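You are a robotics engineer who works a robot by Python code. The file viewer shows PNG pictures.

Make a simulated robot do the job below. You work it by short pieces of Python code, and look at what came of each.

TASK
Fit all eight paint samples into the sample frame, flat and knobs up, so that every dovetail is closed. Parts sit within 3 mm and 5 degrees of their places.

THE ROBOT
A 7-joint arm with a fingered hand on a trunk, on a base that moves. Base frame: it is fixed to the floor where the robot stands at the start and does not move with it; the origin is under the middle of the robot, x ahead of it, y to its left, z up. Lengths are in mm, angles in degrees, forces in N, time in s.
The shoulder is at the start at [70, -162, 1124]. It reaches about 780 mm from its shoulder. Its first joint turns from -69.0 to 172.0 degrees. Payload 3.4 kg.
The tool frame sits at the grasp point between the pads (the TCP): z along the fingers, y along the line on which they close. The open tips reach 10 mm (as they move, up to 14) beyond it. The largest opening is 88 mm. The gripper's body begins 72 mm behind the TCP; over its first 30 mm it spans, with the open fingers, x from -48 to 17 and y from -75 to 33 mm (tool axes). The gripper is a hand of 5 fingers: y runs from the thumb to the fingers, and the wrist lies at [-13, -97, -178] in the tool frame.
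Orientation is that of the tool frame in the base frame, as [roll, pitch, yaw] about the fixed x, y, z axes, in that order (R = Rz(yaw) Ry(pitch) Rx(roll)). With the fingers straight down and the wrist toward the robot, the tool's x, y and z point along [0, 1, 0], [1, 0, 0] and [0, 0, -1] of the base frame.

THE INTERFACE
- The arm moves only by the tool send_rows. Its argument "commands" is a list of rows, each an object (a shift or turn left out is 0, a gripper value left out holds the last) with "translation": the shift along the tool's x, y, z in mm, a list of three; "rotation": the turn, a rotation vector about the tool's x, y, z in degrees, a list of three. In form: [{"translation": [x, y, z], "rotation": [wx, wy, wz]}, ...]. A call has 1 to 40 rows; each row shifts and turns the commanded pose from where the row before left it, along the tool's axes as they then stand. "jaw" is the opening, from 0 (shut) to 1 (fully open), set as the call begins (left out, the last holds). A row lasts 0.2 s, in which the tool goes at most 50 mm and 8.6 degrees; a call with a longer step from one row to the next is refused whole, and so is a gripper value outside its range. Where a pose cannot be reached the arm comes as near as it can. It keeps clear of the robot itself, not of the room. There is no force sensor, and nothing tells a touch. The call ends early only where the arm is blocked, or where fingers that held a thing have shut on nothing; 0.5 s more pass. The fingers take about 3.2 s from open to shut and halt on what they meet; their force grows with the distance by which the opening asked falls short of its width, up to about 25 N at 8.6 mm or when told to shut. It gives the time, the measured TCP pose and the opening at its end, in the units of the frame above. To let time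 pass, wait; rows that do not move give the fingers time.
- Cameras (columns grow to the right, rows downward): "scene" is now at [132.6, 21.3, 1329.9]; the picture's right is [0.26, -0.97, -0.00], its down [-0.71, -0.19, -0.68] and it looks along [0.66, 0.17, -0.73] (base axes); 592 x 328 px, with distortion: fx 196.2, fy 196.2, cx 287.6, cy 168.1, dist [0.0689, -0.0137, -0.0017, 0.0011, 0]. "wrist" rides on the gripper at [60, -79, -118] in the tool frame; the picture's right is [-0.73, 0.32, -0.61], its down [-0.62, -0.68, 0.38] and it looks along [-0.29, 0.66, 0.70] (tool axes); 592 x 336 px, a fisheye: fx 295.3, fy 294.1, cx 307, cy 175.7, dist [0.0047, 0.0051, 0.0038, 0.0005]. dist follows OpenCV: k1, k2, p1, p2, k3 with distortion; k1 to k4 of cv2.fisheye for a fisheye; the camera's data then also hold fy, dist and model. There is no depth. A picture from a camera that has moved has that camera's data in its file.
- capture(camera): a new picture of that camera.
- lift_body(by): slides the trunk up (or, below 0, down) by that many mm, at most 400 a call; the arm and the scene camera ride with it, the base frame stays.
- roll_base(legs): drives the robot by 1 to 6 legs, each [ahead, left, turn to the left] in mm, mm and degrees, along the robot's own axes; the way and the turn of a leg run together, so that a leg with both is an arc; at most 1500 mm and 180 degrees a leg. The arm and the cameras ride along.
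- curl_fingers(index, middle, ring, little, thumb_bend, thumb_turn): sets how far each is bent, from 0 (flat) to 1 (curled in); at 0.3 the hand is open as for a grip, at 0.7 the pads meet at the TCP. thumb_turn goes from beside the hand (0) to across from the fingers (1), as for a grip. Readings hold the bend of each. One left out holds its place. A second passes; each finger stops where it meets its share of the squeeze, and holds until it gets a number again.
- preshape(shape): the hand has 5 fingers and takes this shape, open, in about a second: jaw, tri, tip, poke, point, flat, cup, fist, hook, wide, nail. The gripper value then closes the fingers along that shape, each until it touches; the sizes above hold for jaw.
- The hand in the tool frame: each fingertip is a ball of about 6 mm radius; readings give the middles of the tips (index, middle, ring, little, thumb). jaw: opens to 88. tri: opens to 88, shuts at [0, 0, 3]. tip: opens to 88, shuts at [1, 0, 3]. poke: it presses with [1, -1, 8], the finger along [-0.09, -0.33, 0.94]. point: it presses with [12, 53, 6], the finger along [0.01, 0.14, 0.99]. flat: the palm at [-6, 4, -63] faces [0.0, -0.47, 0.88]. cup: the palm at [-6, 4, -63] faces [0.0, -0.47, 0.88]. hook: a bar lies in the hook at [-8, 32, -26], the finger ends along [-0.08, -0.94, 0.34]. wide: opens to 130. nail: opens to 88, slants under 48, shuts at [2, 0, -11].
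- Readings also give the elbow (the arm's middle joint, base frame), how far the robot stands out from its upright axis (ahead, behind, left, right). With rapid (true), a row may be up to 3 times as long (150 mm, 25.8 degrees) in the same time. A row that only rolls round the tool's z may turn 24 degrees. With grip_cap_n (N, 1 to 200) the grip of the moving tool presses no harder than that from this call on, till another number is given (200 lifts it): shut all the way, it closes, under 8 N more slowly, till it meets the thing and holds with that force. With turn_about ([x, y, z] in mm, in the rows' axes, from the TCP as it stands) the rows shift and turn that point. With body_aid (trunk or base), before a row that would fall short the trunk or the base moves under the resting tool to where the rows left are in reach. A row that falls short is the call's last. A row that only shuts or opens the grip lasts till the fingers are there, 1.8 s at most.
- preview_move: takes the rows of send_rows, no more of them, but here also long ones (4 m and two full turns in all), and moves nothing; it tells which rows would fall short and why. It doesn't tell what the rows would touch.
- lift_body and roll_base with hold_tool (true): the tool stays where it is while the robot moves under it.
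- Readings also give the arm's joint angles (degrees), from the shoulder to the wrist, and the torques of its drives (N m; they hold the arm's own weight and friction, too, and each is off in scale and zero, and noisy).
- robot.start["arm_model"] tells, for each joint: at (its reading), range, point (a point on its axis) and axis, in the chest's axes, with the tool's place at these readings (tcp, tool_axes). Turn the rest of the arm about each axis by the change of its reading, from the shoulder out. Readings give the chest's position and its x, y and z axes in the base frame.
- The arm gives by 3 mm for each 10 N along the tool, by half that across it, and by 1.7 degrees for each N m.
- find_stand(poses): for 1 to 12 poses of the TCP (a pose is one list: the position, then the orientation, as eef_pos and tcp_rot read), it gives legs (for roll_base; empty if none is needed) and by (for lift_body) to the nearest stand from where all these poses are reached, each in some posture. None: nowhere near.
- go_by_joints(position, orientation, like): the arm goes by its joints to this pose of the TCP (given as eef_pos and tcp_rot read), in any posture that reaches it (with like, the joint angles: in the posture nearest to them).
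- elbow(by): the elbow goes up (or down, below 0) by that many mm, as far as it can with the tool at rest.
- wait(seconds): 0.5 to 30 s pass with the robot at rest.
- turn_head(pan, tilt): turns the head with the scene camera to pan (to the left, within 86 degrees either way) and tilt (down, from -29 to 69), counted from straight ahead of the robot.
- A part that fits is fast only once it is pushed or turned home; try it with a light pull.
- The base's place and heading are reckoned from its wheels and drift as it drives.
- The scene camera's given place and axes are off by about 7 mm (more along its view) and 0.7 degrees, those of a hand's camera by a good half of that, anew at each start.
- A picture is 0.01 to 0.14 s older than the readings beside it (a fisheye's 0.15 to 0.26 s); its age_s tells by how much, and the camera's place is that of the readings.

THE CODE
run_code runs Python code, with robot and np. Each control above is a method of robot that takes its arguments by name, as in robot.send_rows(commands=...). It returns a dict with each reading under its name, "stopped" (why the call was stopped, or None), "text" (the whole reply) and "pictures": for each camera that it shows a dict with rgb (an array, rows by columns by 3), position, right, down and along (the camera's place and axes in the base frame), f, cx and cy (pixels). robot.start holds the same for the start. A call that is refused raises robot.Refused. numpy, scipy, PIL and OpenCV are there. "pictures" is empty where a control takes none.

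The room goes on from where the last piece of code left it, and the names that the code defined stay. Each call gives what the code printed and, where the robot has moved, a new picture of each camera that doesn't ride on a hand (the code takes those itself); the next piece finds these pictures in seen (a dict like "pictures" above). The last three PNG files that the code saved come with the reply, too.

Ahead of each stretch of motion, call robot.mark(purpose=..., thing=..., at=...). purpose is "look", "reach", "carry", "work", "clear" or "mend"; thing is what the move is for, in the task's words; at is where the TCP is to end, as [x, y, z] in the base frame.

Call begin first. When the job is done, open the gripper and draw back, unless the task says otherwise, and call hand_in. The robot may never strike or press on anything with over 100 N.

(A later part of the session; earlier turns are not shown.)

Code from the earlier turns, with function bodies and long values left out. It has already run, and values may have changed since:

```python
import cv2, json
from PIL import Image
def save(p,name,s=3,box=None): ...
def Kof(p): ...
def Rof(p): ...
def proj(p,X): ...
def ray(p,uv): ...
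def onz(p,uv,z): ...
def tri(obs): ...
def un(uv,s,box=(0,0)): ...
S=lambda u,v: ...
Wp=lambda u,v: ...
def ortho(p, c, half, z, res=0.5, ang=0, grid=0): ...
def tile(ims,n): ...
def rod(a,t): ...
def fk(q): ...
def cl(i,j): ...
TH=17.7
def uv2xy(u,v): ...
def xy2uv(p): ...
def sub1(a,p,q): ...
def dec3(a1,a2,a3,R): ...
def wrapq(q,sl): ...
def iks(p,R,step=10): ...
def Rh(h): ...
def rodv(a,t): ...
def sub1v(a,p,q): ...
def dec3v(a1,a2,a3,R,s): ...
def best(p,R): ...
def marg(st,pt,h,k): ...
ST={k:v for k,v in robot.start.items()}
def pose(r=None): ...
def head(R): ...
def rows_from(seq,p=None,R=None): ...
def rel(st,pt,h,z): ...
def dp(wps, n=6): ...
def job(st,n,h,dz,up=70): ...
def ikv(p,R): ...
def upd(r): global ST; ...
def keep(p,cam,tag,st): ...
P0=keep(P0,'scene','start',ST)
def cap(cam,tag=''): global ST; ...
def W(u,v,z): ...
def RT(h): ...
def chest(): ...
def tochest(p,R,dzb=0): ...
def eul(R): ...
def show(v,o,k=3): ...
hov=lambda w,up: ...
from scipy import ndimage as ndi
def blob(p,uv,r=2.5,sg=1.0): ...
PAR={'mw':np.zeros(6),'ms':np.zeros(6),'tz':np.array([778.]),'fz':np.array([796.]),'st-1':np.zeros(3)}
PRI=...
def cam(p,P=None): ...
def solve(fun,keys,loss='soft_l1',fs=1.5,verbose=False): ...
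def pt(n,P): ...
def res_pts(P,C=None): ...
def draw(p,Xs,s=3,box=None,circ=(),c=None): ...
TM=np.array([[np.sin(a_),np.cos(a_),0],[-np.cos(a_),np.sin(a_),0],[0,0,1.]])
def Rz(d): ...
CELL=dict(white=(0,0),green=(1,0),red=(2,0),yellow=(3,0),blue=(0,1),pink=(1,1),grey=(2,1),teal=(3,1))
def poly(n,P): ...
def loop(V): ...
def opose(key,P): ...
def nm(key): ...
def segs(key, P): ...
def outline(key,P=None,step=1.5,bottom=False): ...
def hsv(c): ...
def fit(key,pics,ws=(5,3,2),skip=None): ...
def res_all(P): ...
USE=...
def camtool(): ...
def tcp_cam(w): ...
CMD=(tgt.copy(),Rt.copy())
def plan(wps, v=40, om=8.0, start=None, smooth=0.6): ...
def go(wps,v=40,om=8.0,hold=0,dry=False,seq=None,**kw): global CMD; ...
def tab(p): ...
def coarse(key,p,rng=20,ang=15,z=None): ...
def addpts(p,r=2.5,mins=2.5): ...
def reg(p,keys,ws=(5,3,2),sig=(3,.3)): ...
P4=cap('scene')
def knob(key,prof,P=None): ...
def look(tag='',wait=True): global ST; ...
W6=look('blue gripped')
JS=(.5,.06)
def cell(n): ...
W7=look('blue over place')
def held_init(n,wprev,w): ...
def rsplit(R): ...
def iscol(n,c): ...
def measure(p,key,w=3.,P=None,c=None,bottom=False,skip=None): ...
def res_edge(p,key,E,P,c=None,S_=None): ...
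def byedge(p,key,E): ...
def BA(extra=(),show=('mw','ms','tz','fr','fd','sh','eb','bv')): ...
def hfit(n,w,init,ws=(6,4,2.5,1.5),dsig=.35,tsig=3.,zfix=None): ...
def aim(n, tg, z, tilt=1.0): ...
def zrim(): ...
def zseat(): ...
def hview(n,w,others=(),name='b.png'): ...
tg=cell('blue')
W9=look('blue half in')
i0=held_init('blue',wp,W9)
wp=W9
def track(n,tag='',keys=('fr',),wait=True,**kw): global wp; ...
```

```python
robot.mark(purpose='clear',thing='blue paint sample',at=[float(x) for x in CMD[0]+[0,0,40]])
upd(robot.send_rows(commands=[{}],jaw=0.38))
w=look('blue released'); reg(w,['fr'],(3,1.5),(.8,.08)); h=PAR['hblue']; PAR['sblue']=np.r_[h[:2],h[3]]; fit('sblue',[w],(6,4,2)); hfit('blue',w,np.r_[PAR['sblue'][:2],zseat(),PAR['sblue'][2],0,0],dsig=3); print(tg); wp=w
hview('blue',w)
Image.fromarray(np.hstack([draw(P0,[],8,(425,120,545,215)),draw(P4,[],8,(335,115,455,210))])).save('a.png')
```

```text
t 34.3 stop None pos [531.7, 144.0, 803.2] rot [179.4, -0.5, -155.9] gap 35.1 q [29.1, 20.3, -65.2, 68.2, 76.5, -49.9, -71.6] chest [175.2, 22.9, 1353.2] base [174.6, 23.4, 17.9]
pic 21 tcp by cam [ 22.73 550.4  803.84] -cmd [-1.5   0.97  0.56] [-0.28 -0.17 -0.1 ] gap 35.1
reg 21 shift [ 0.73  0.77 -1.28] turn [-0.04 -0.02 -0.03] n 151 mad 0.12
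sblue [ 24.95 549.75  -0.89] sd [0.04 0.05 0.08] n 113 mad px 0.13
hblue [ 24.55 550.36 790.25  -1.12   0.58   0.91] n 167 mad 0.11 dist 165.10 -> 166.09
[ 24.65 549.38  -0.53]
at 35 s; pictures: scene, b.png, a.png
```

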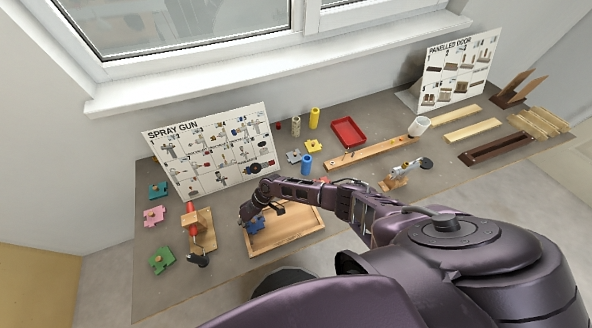

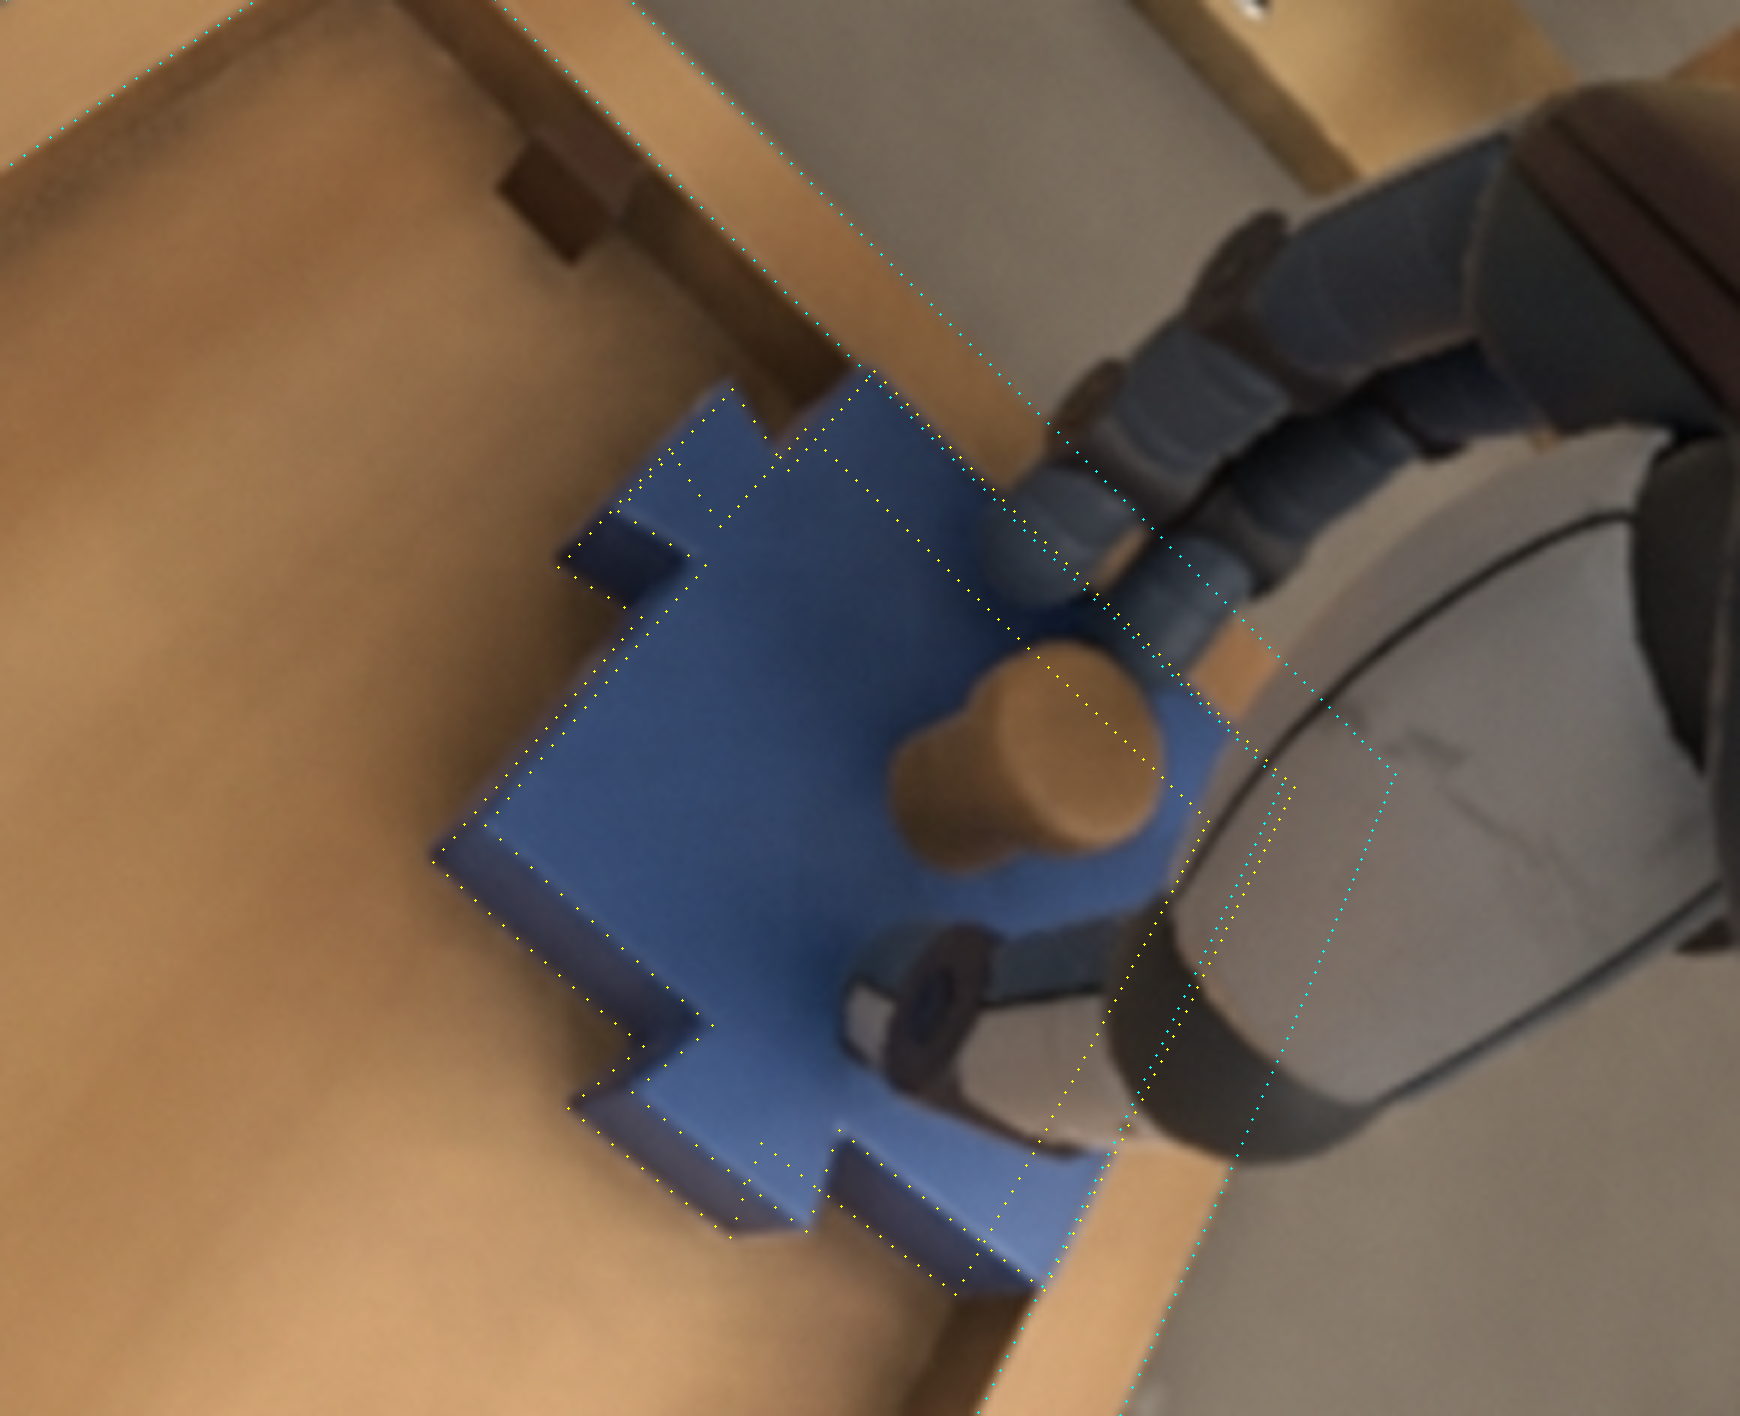

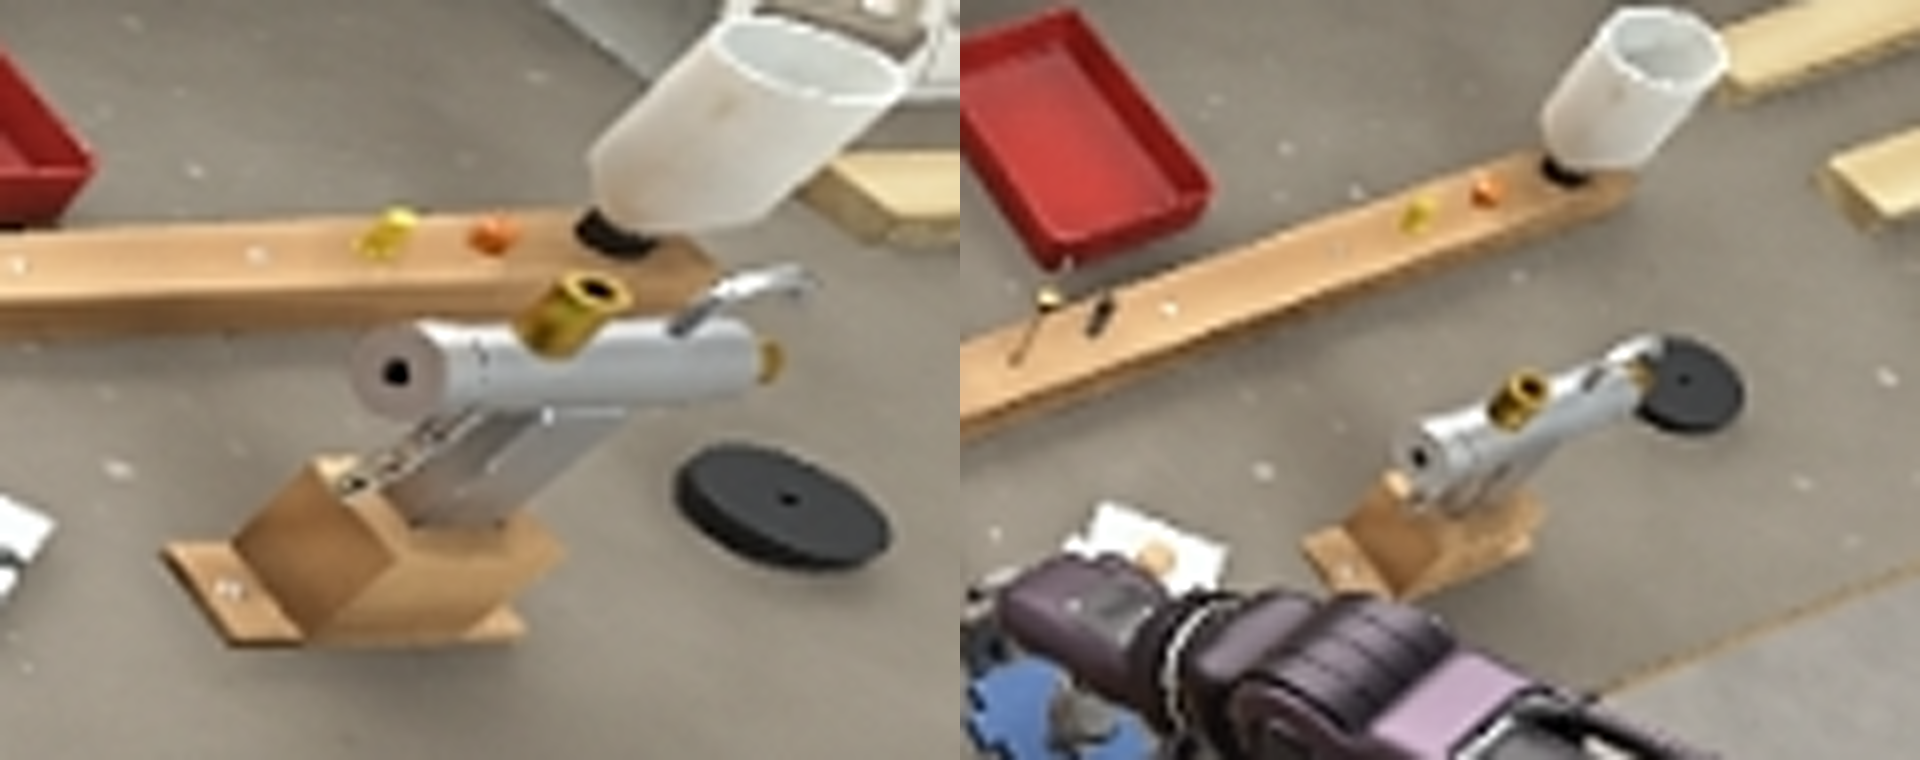

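```python
X,e=tri([(cam(P0),un((396,372),8,(425,120))),(cam(P4),un((1419-960,458),8,(335,115)))]); print('nose',tab(X),e)
X,e=tri([(cam(P0),S(1553,316)),(cam(P4),un((1047-960,298),8,(335,115)))]); print('needle collar',tab(X),e)
X,e=tri([(cam(P0),S(1582,274)),(cam(P4),un((1070-960,258),8,(335,115)))]); print('needle tip',tab(X),e)
def vcam(p,R):
    t,Rc=camtool(); M=R@Rc; q=dict(wp); q.update(position=p+R@t,R0=M,id=-1,stand=0); return cam(q)
def hpath(pts):
    # (u,v,z,heading) points; splits big turns
    out=[]; a=np.r_[tab(CMD[0]),(head(CMD[1])-TH+180)%360-180]
    for b in pts:
        b=np.array(b,float); k=int(abs(b[3]-a[3])//120)+1
        for t in np.arange(1,k+1)/k: x=a+(b-a)*t; out.append((W(*x[:3]),RT(x[3])))
        a=b
    return out
c=cell('white'); PAR['swhite']=c
ims=[draw(W9,[(outline(k,step=2),col) for k,col in(('fr',(0,255,255)),('sblue',(255,0,0)))],1.5,c=vcam(W(c[0],c[1],820),RT(h))) for h in(110,125,140,155)]
Image.fromarray(tile(ims,2)).save('a.png')
o=PAR['owhite']; t0=tab(CMD[0]); print(o)
for hp in(-115,-100,-85):
    ws=hpath([(*t0[:2],850,96),(o[0],o[1],850,hp),(o[0],o[1],795,hp),(o[0],o[1],850,hp),(c[0],c[1],850,hp+228),(c[0],c[1],803,hp+228)])
    print(hp); go(None,seq=ws,dry=True)
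```

```text
nose [555.69 496.78 906.64] [array([-0.15, -0.02]), array([0.09, 0.01])]
needle collar [481.35 667.71 854.97] [array([-0.44, -0.05]), array([0.33, 0.  ])]
needle tip [487.04 670.22 883.51] [array([-0.12, -0.01]), array([0.08, 0.  ])]
[478.81 531.07 131.11]
-115
8 every row is in reach
fingertips at the last pose, as now bent (base frame): [[448.0, 137.0, 801.0], [459.0, 147.0, 801.0], [487.0, 134.0, 851.0], [496.0, 139.0, 856.0], [484.0, 106.0, 802.0]]
-100
8 every row is in reach
fingertips at the last pose, as now bent (base frame): [[445.0, 132.0, 801.0], [453.0, 143.0, 801.0], [484.0, 139.0, 851.0], [492.0, 146.0, 856.0], [488.0, 111.0, 802.0]]
-85
8 every row is in reach
fingertips at the last pose, as now bent (base frame): [[444.0, 126.0, 801.0], [449.0, 139.0, 801.0], [480.0, 143.0, 851.0], [485.0, 151.0, 856.0], [491.0, 117.0, 802.0]]
at 35 s; pictures: scene, a.png
```

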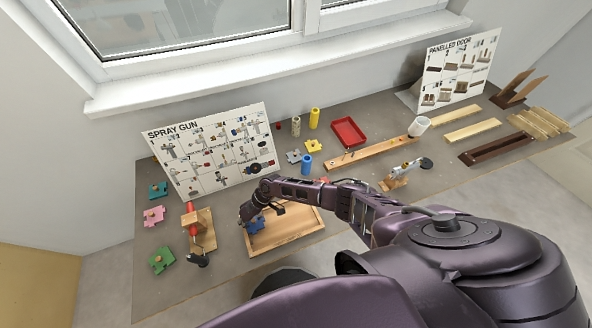

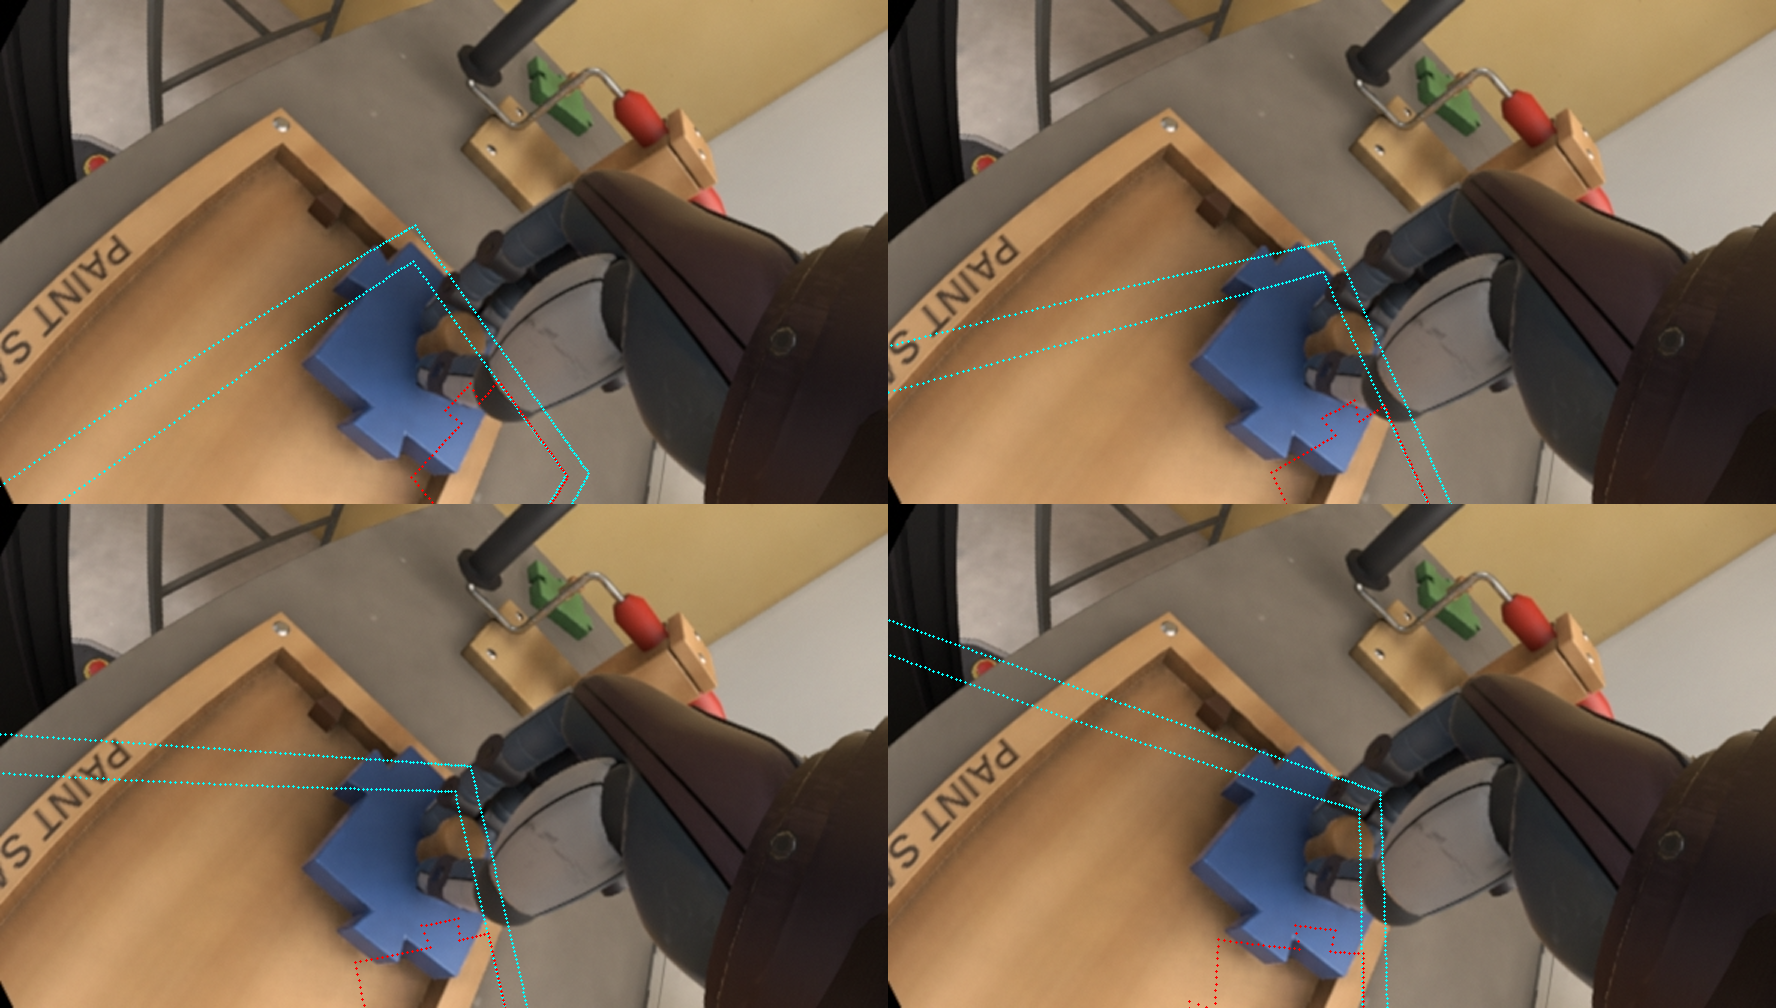

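```python
USE['fr']+=[21]; USE['sblue']=[21]; del USE['hblue']
hp=-102
robot.mark(purpose='reach',thing='white paint sample',at=[float(x) for x in W(o[0],o[1],795)])
seq=plan(hpath([(*t0[:2],832,96)]),v=16)
seq+=plan(hpath([(t0[0]+10,t0[1],850,90),(o[0]-8,o[1],850,hp),(o[0],o[1],826,hp)]),v=36,om=8.4,start=seq[-1])
go(None,seq=seq,jaw=0.42)
w=look('near white'); reg(w,['owhite'],(3,1.5),JS); fit('owhite',[w],(3,2))
Image.fromarray(draw(w,[(outline(k,step=3),(255,0,0)) for k in('owhite',)],3)).save('a.png')
P5=cap('scene'); Image.fromarray(draw(P5,[],6,(200,110,450,270))).save('b.png')
```

```text
t 40.9 stop None pos [650.2, -294.1, 827.1] rot [-179.9, 0.1, 5.6] gap 36.7 q [7.7, 11.3, 23.9, 72.6, -29.7, -77.1, 82.1] chest [174.6, 21.8, 1354.7] base [174.6, 23.4, 17.9]
rows 29 err [-1.31  0.58  1.1 ] [ 0.09  0.11 -0.1 ]
pic 22 tcp by cam [477.54 530.05 826.74] -cmd [-1.26 -1.03  0.74] [0.1  0.03 0.02] gap 36.7
reg 22 shift [ 0.56 -0.8  -1.5 ] turn [-0.02 -0.02 -0.1 ] n 127 mad 0.07
owhite [478.82 531.09 131.33] sd [0.04 0.04 0.08] n 127 mad px 0.07
at 41 s; pictures: scene, a.png, b.png
```

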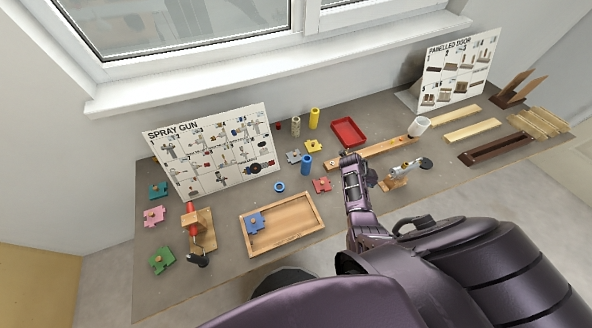

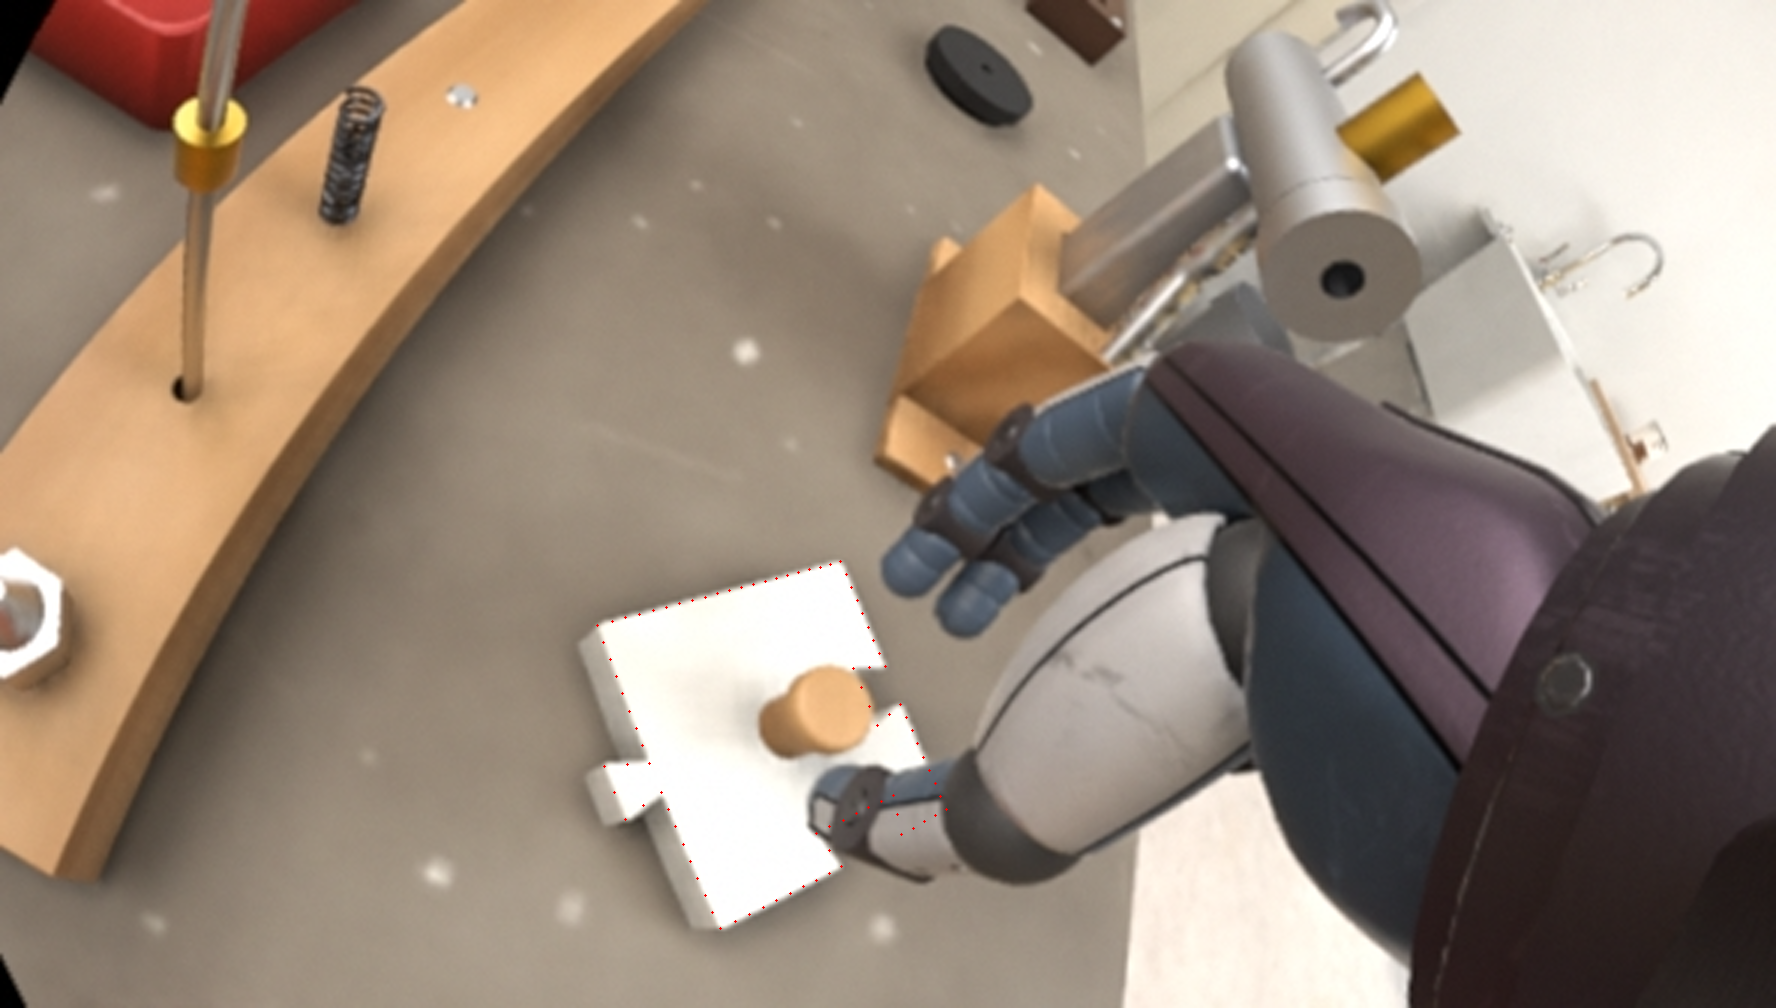

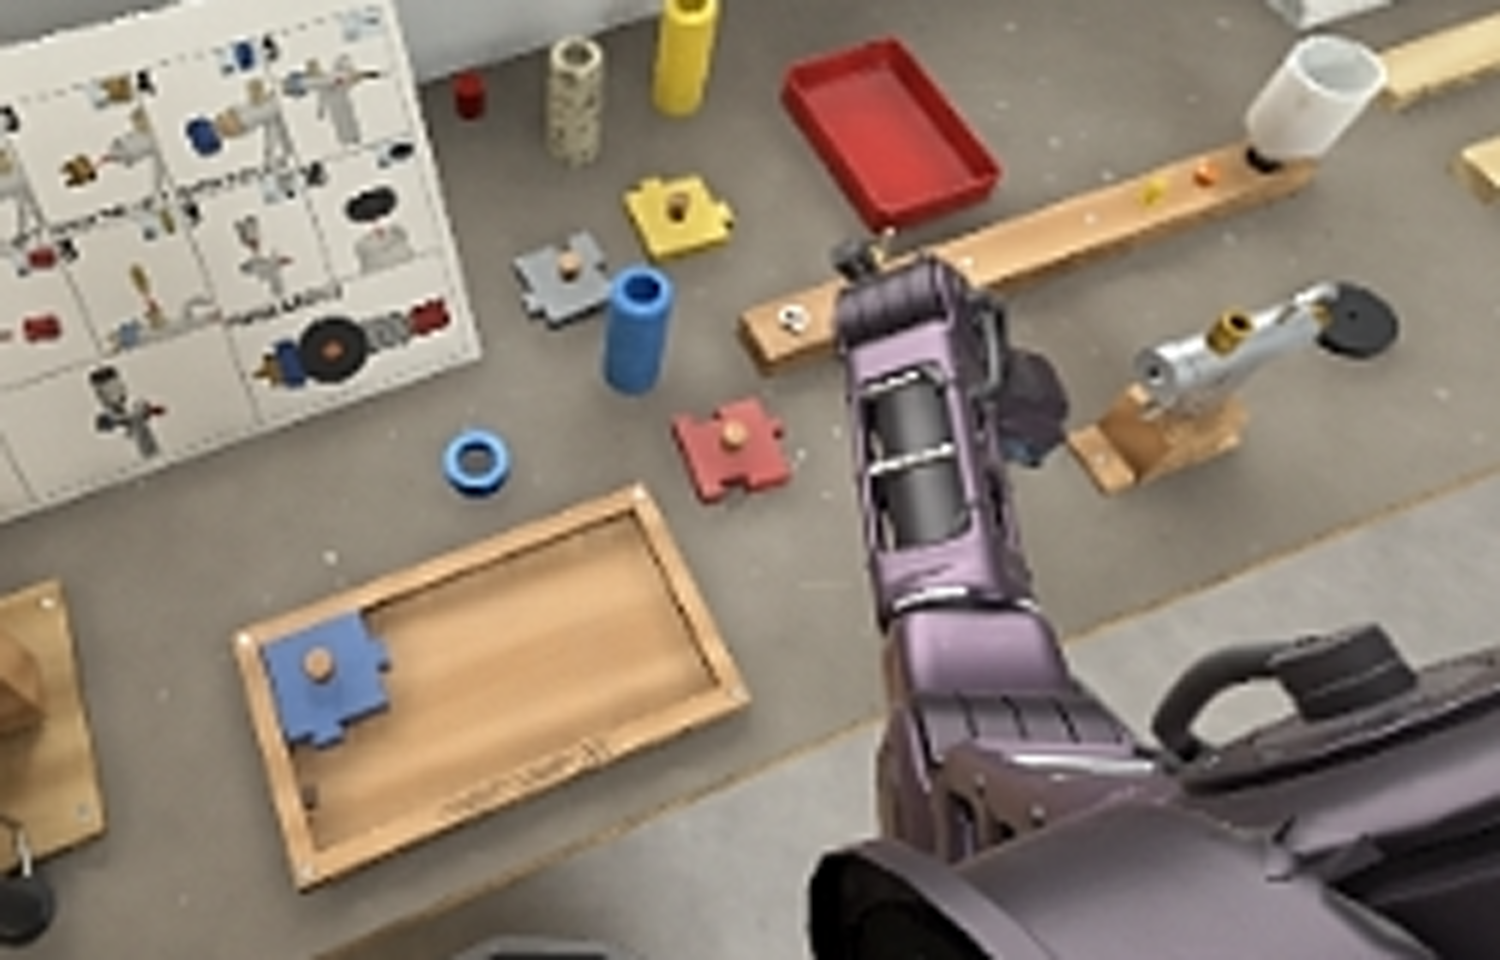

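```python
c6=cam(W6); GRIPC=Rof(c6).T@(TM@opose('oblue_3',PAR)[0]-c6['position']); print(GRIPC)
def grasp_target(key,w):
    c=cam(w); return CMD[0]+TM@opose(key,PAR)[0]-(c['position']+Rof(c)@GRIPC)
def grip(n,w,capn,key=None):
    global wp
    key=key or 'o'+n; g=grasp_target(key,w); print('grasp at',tab(g))
    go([(np.r_[g[:2],g[2]+18],CMD[1]),(g,CMD[1])],v=14)
    upd(robot.send_rows(commands=[{}],jaw=0,grip_cap_n=capn))
    w2=look(n+' gripped'); PAR['j%d'%w2['id']]=PAR['j%d'%w['id']].copy(); t,_=opose(key,PAR)
    hfit(n,w2,np.r_[t,PAR[key][2],0,0],(8,6,4,2.5,1.5),zfix=t[2]); wp=w2
    print('t',ST['t'],np.array(ST['fingertips'])[[0,1,4]].tolist(),ST['bend']); hview(n,w2); return w2
USE['owhite'].append(w['id']); addpts(w,3); WN={'white':w}
WG={'white':grip('white',w,8)}
```

```text
[-11.12  32.38 161.34]
[('tE', [1.6, -1.6]), ('tF', [1.1, -1.7]), ('tJ', [0.2, 0.6])]
grasp at [480.77 530.95 795.47]
t 42.7 stop None pos [652.3, -295.7, 796.4] rot [-180.0, -0.1, 5.7] gap 36.7 q [9.8, 12.0, 23.4, 62.6, -31.1, -70.3, 86.4] chest [174.5, 21.9, 1354.7] base [174.6, 23.4, 17.9]
rows 4 err [0.32 0.88 0.93] [ 0.01 -0.1  -0.  ]
t 44.9 stop None pos [652.3, -295.7, 796.1] rot [-180.0, -0.1, 5.7] gap 7.5 q [9.9, 12.0, 23.4, 62.5, -31.1, -70.3, 86.4] chest [174.6, 21.8, 1354.7] base [174.6, 23.4, 17.9]
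pic 24 tcp by cam [480.19 529.55 797.68] -cmd [-0.57 -1.39  2.21] [-0.01 -0.06 -0.05] gap 7.0
hwhite [480.45 528.53 785.17 131.96   0.18  -0.22] n 176 mad 0.15 dist 165.62 -> 165.85
t 45.4 [[7.0, 7.1, 3.2], [-6.9, 7.7, 2.8], [0.2, -11.8, 2.2]] [0.69, 0.68, 1.0, 1.0, 0.65, 1.0]
at 45 s; pictures: scene, b.png
```

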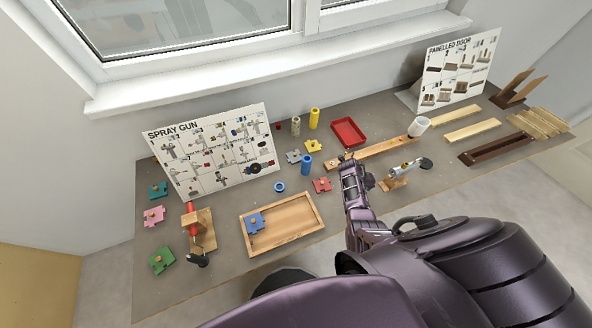

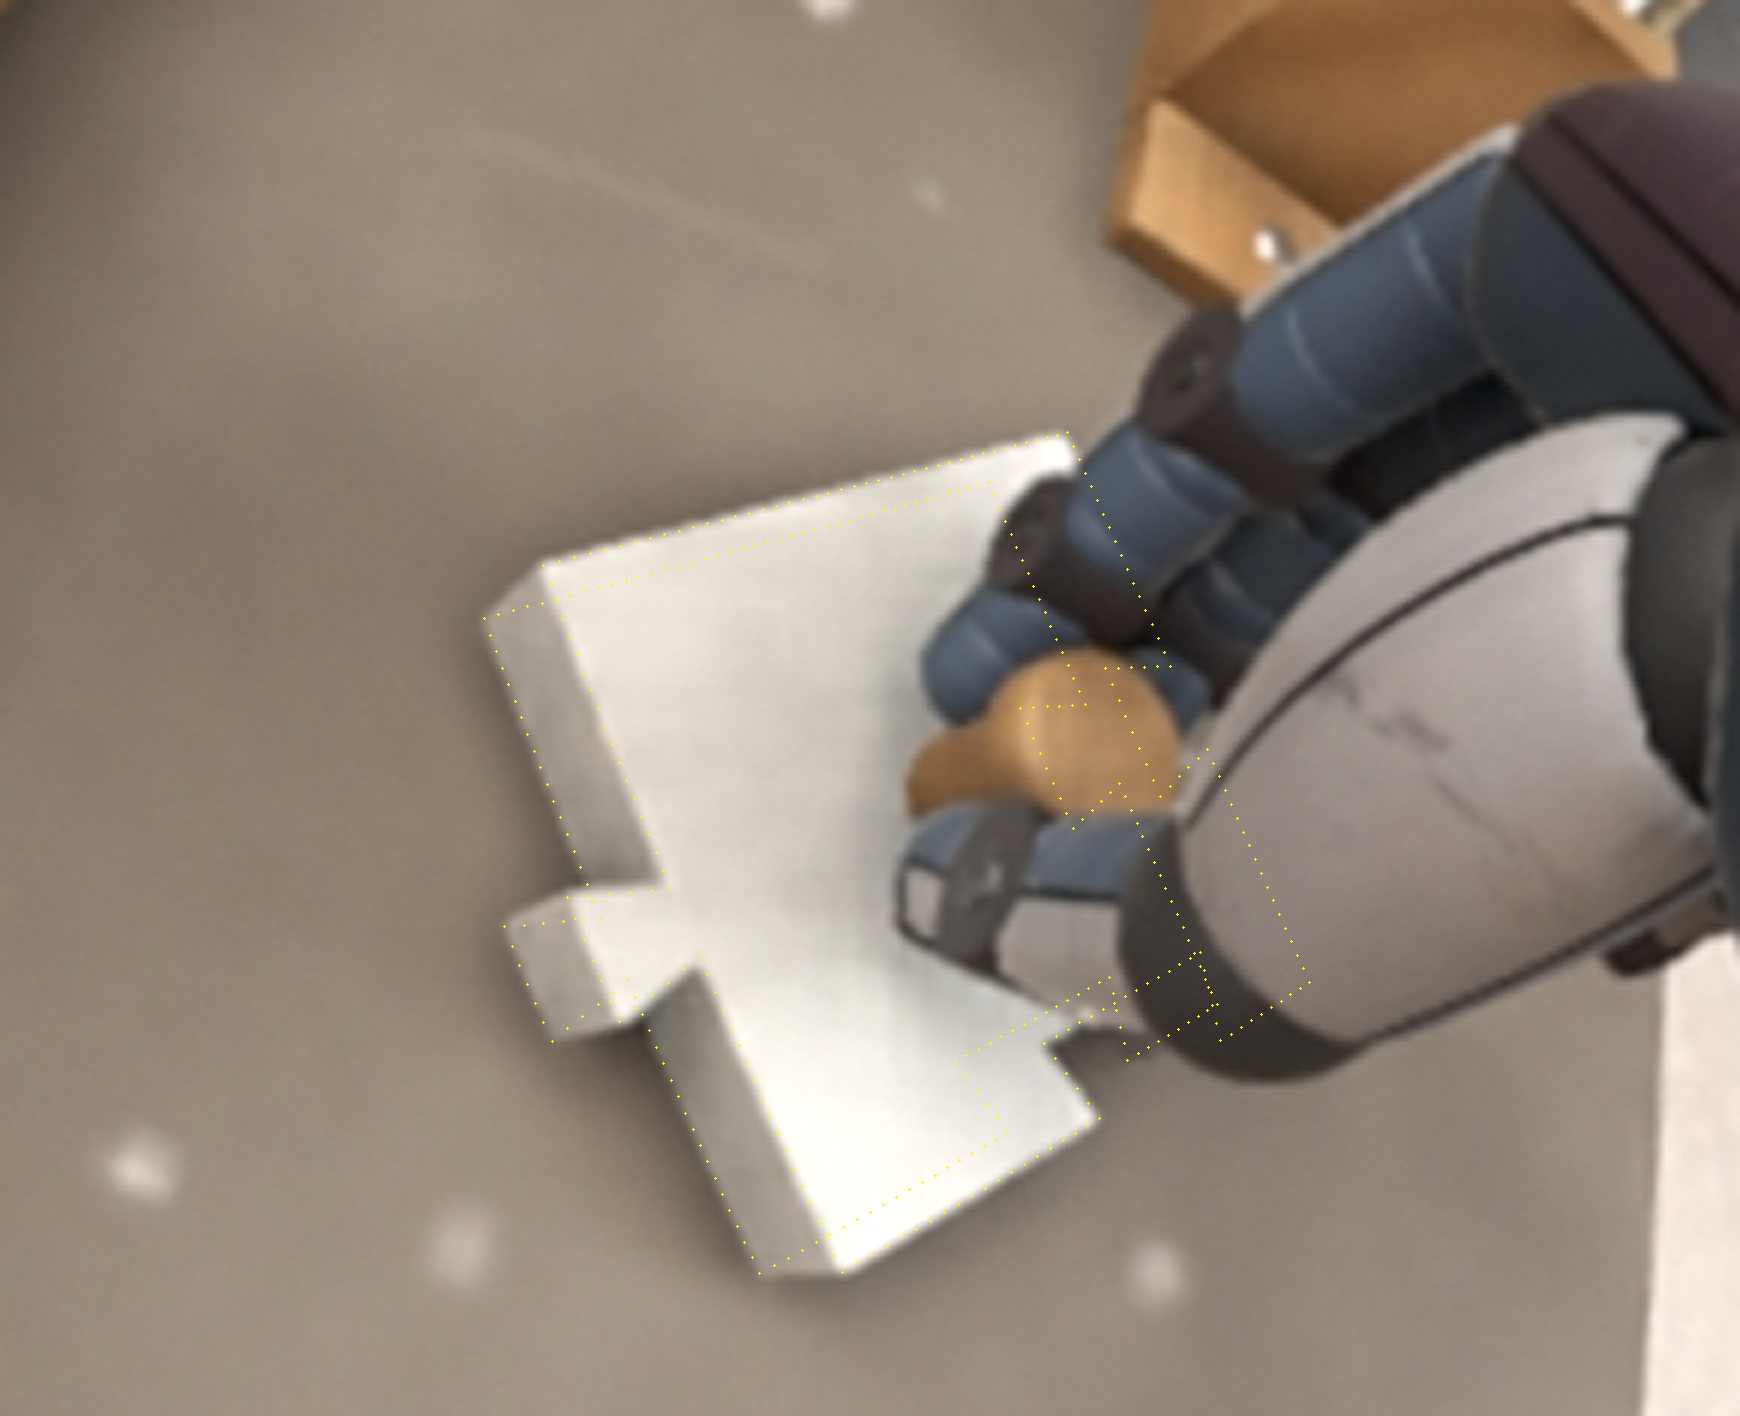

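```python
def tablemask(p):
    h,s,v=hsv(p['rgb'].reshape(-1,3)).T; return ((abs(h-30)<14)&(s>.07)&(s<.28)&(v>.25)).reshape(p['rgb'].shape[:2])
def regplane(wn,wo,z=None,R=150):
    z=z or PAR['tz'][0]; co=cam(wo); k='j%d'%wn['id']; PAR.setdefault(k,np.zeros(6)); PRI[k]=(np.zeros(6),np.r_[[2.]*3,[.06]*3]); cn=cam(wn); ctr=wn['tcp'][0]; res=.5
    ims=[];ms=[]
    for c in(co,cn):
        g=ortho(c,ctr,R,z,res,TH).astype(np.float32).mean(2); ims.append(ndi.gaussian_filter(np.log(g+5),2.5)-ndi.gaussian_filter(np.log(g+5),6))
        q=dict(c); m=tablemask(c); m[:3]=m[-3:]=0; q['rgb']=m.astype(np.uint8)*255; ms.append(ndi.binary_erosion(ndi.binary_closing(ortho(q,ctr,R,z,res,TH)>128,iterations=5),iterations=16))
    M=ms[0]&ms[1]; pk=np.argwhere((ims[0]==ndi.maximum_filter(ims[0],15))&(ims[0]>.012)&M); X=[];U=[];D=[]
    for y,x in pk:
        if min(y,x)<24 or max(y,x)>ims[0].shape[0]-25: continue
        sc=cv2.matchTemplate(ims[1][y-22:y+23,x-22:x+23],ims[0][y-10:y+11,x-10:x+11],cv2.TM_CCOEFF_NORMED); i,j=np.unravel_index(sc.argmax(),sc.shape)
        if sc[i,j]<.88 or min(i,j)==0 or max(i,j)==24: continue
        sub=lambda a,b,c:.5*(a-c)/(a-2*b+c); dy=i-12+sub(*sc[i-1:i+2,j]); dx=j-12+sub(*sc[i,j-1:j+2]); t=tab(ctr)
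        f=lambda x,y:W(t[0]+(x+.5)*res-R,t[1]-((y+.5)*res-R),z); X.append(f(x,y)); U.append(proj(cn,f(x+dx,y+dy))[0])
    if len(X)<2: print('regplane: too few',len(X)); return len(X)
    fn=lambda P:((proj(cam(wn,P),X)-U)/.25).ravel(); sd,_=solve(fn,[k],'cauchy')
    print('regplane',len(X),'shift',tab(wn['R0']@PAR[k][:3]),'sd',sd[k][:3],'res',(fn(PAR)*.25).round(1)); return len(X)
w2=WG['white']
BA(['owhite','sblue','j22'])
regplane(w2,WN['white'])
t,_=opose('owhite',PAR); print(t)
hfit('white',w2,np.r_[t,132,0,0],dsig=3); E=hfit('white',w2,np.r_[t,132,0,0],zfix=t[2]); byedge(w2,'hwhite',E)
```

```text
mw [-0.55  1.73 -2.57  0.21  0.01  0.07] [1.56 0.99 1.77 0.04 0.04 0.05]
ms [ 2.74  1.76 11.09 -0.12 -0.04  0.04] [0.75 1.74 2.13 0.09 0.07 0.07]
tz [767.55] [2.56]
fr [123.15 515.3   -0.48 787.46] [0.26 0.27 0.06 2.55]
fd [132.35  66.39  13.74  12.  ] [0.12 0.07 0.06 0.08]
sh [32.29  8.12  9.1   8.88  8.46  4.57  1.47  2.33 14.61] [0.04 0.04 0.03 0.05 0.04 0.06 0.11 0.11 0.11]
eb [-0.03  0.2 ] [0.05 0.18]
bv [0.03 0.07] [0.14 0.15]
owhite [478.57 531.21 131.42] [0.34 0.35 0.09]
sblue [ 24.77 549.51  -0.83] [0.31 0.34 0.09]
j22 [-0.16  0.36  0.56 -0.03  0.02  0.02] [0.37 0.4  0.35 0.05 0.05 0.05]
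cost 716.9980729810685 time 9.455425500869751
regplane 25 shift [ 0.2   0.95 -2.78] sd [0.18 0.15 0.1 ] res [-0.2 -0.2  0.4  1.   0.7  1.7  1.6  1.6 -0.1 -0.1  0.  -0.3 -0.7 -0.3  0.1  0.  -0.4 -0.3 -2.7  1.4  0.4  0.2  0.  -0.1 -3.5  0.7  0.1 -0.  -0.3  2.1  0.3
  0.1 -3.1  1.6 -0.1 -0.1 -1.9  3.9  0.8 -0.4 -0.  -0.1 -0.1  3.4 -0.   0.9  0.3 -6.8 -0.2 -0. ]
[478.57 531.21 782.15]
hwhite [480.15 530.51 782.58 132.08   0.06  -0.11] n 178 mad 0.10 dist 165.09 -> 165.72
hwhite [480.28 530.41 782.24 132.15   0.23  -0.06] n 177 mad 0.13 dist 165.09 -> 166.09
[(0, 34, -0.14), (1, 21, -0.38), (2, 5, -0.05), (3, 7, -0.03), (4, 5, 0.05), (5, 21, -0.35), (6, 18, -0.2), (7, 4, 0.33), (8, 4, -0.29), (11, 1, -0.21), (12, 1, 1.05), (15, 2, 0.69), (17, 17, 0.02), (19, 7, 0.21), (21, 17, 0.1), (25, 1, -0.3)]
at 45 s; pictures: none, as the robot has not moved
```

```python
hfit('white',w2,np.r_[t,132,0,0],zfix=t[2]+.25); wp=w2
c_=cam(w2); GRIPC=Rof(c_).T@(TM@PAR['hwhite'][:3]-c_['position']); print(GRIPC)
SEATED=['blue']
def zentry(): return zseat()+PAR['sh'][8]
def target(n):
    nb=[m for m in SEATED if abs(CELL[m][0]-CELL[n][0])+abs(CELL[m][1]-CELL[n][1])==1]
    return cell(n)+(np.mean([PAR['s'+m]-cell(m) for m in nb],0)*[.5,.5,.3] if nb else 0)
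def carry_end(n,hp,turn0,up=4.):
    c=target(n); h=PAR['h'+n]; d=h[:3]-tab(CMD[0]); turn=turn0+(c[2]-h[3]-turn0+180)%360-180; d2=Rz(turn)@d
    return np.r_[c[:2]-d2[:2],zentry()+up-d[2],hp+turn]
t0=tab(CMD[0]); e=carry_end('white',hp,228); print(e)
robot.mark(purpose='carry',thing='white paint sample',at=[float(x) for x in W(e[0],e[1],803)])
seq=plan(hpath([(*t0[:2],812,hp)]),v=10)
seq+=plan(hpath([(t0[0]-12,t0[1],852,hp),(e[0]+12,e[1],850,e[3]-3),e]),v=30,om=8.4,start=seq[-1])
go(None,seq=seq)
track('white','white over place',('fr','sblue'),ws=(10,7,4,2.5,1.5)); hview('white',wp,['sblue']); print(target('white'),zentry())
```

```text
hwhite [480.2  530.47 782.44 132.11   0.14  -0.09] n 177 mad 0.10 dist 165.09 -> 165.87
[ -9.04  32.39 162.43]
[ 24.05 482.61 821.71 125.31]
t 52.6 stop None pos [467.1, 124.3, 822.9] rot [179.9, -0.3, -127.3] gap 6.5 q [32.4, 22.9, -75.4, 78.5, 79.2, -61.2, -84.2] chest [174.5, 22.8, 1354.3] base [174.6, 23.4, 17.9]
rows 34 err [0.02 0.48 1.19] [-0.18  0.26 -0.31]
pic 25 tcp by cam [ 23.96 482.37 821.9 ] -cmd [-0.09 -0.24  0.19] [-0.28 -0.05 -0.44] gap 6.5
reg 25 shift [-0.89  1.69 -0.61] turn [-0.02  0.06  0.  ] n 146 mad 0.12
rigid [ 23.05 484.27 808.95  -1.02  -0.39  -0.07]
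hwhite [ 23.31 484.39 808.82   0.05  -0.02  -0.77] n 176 mad 0.18 dist 165.87 -> 165.82
t 53.1 [[7.0, 7.1, 3.2], [-6.9, 7.7, 2.8], [0.2, -11.8, 2.2]] [0.69, 0.68, 1.0, 1.0, 0.65, 1.0]
[ 24.08 483.35  -0.58] 804.6768563526747
at 53 s; pictures: scene, b.png
```

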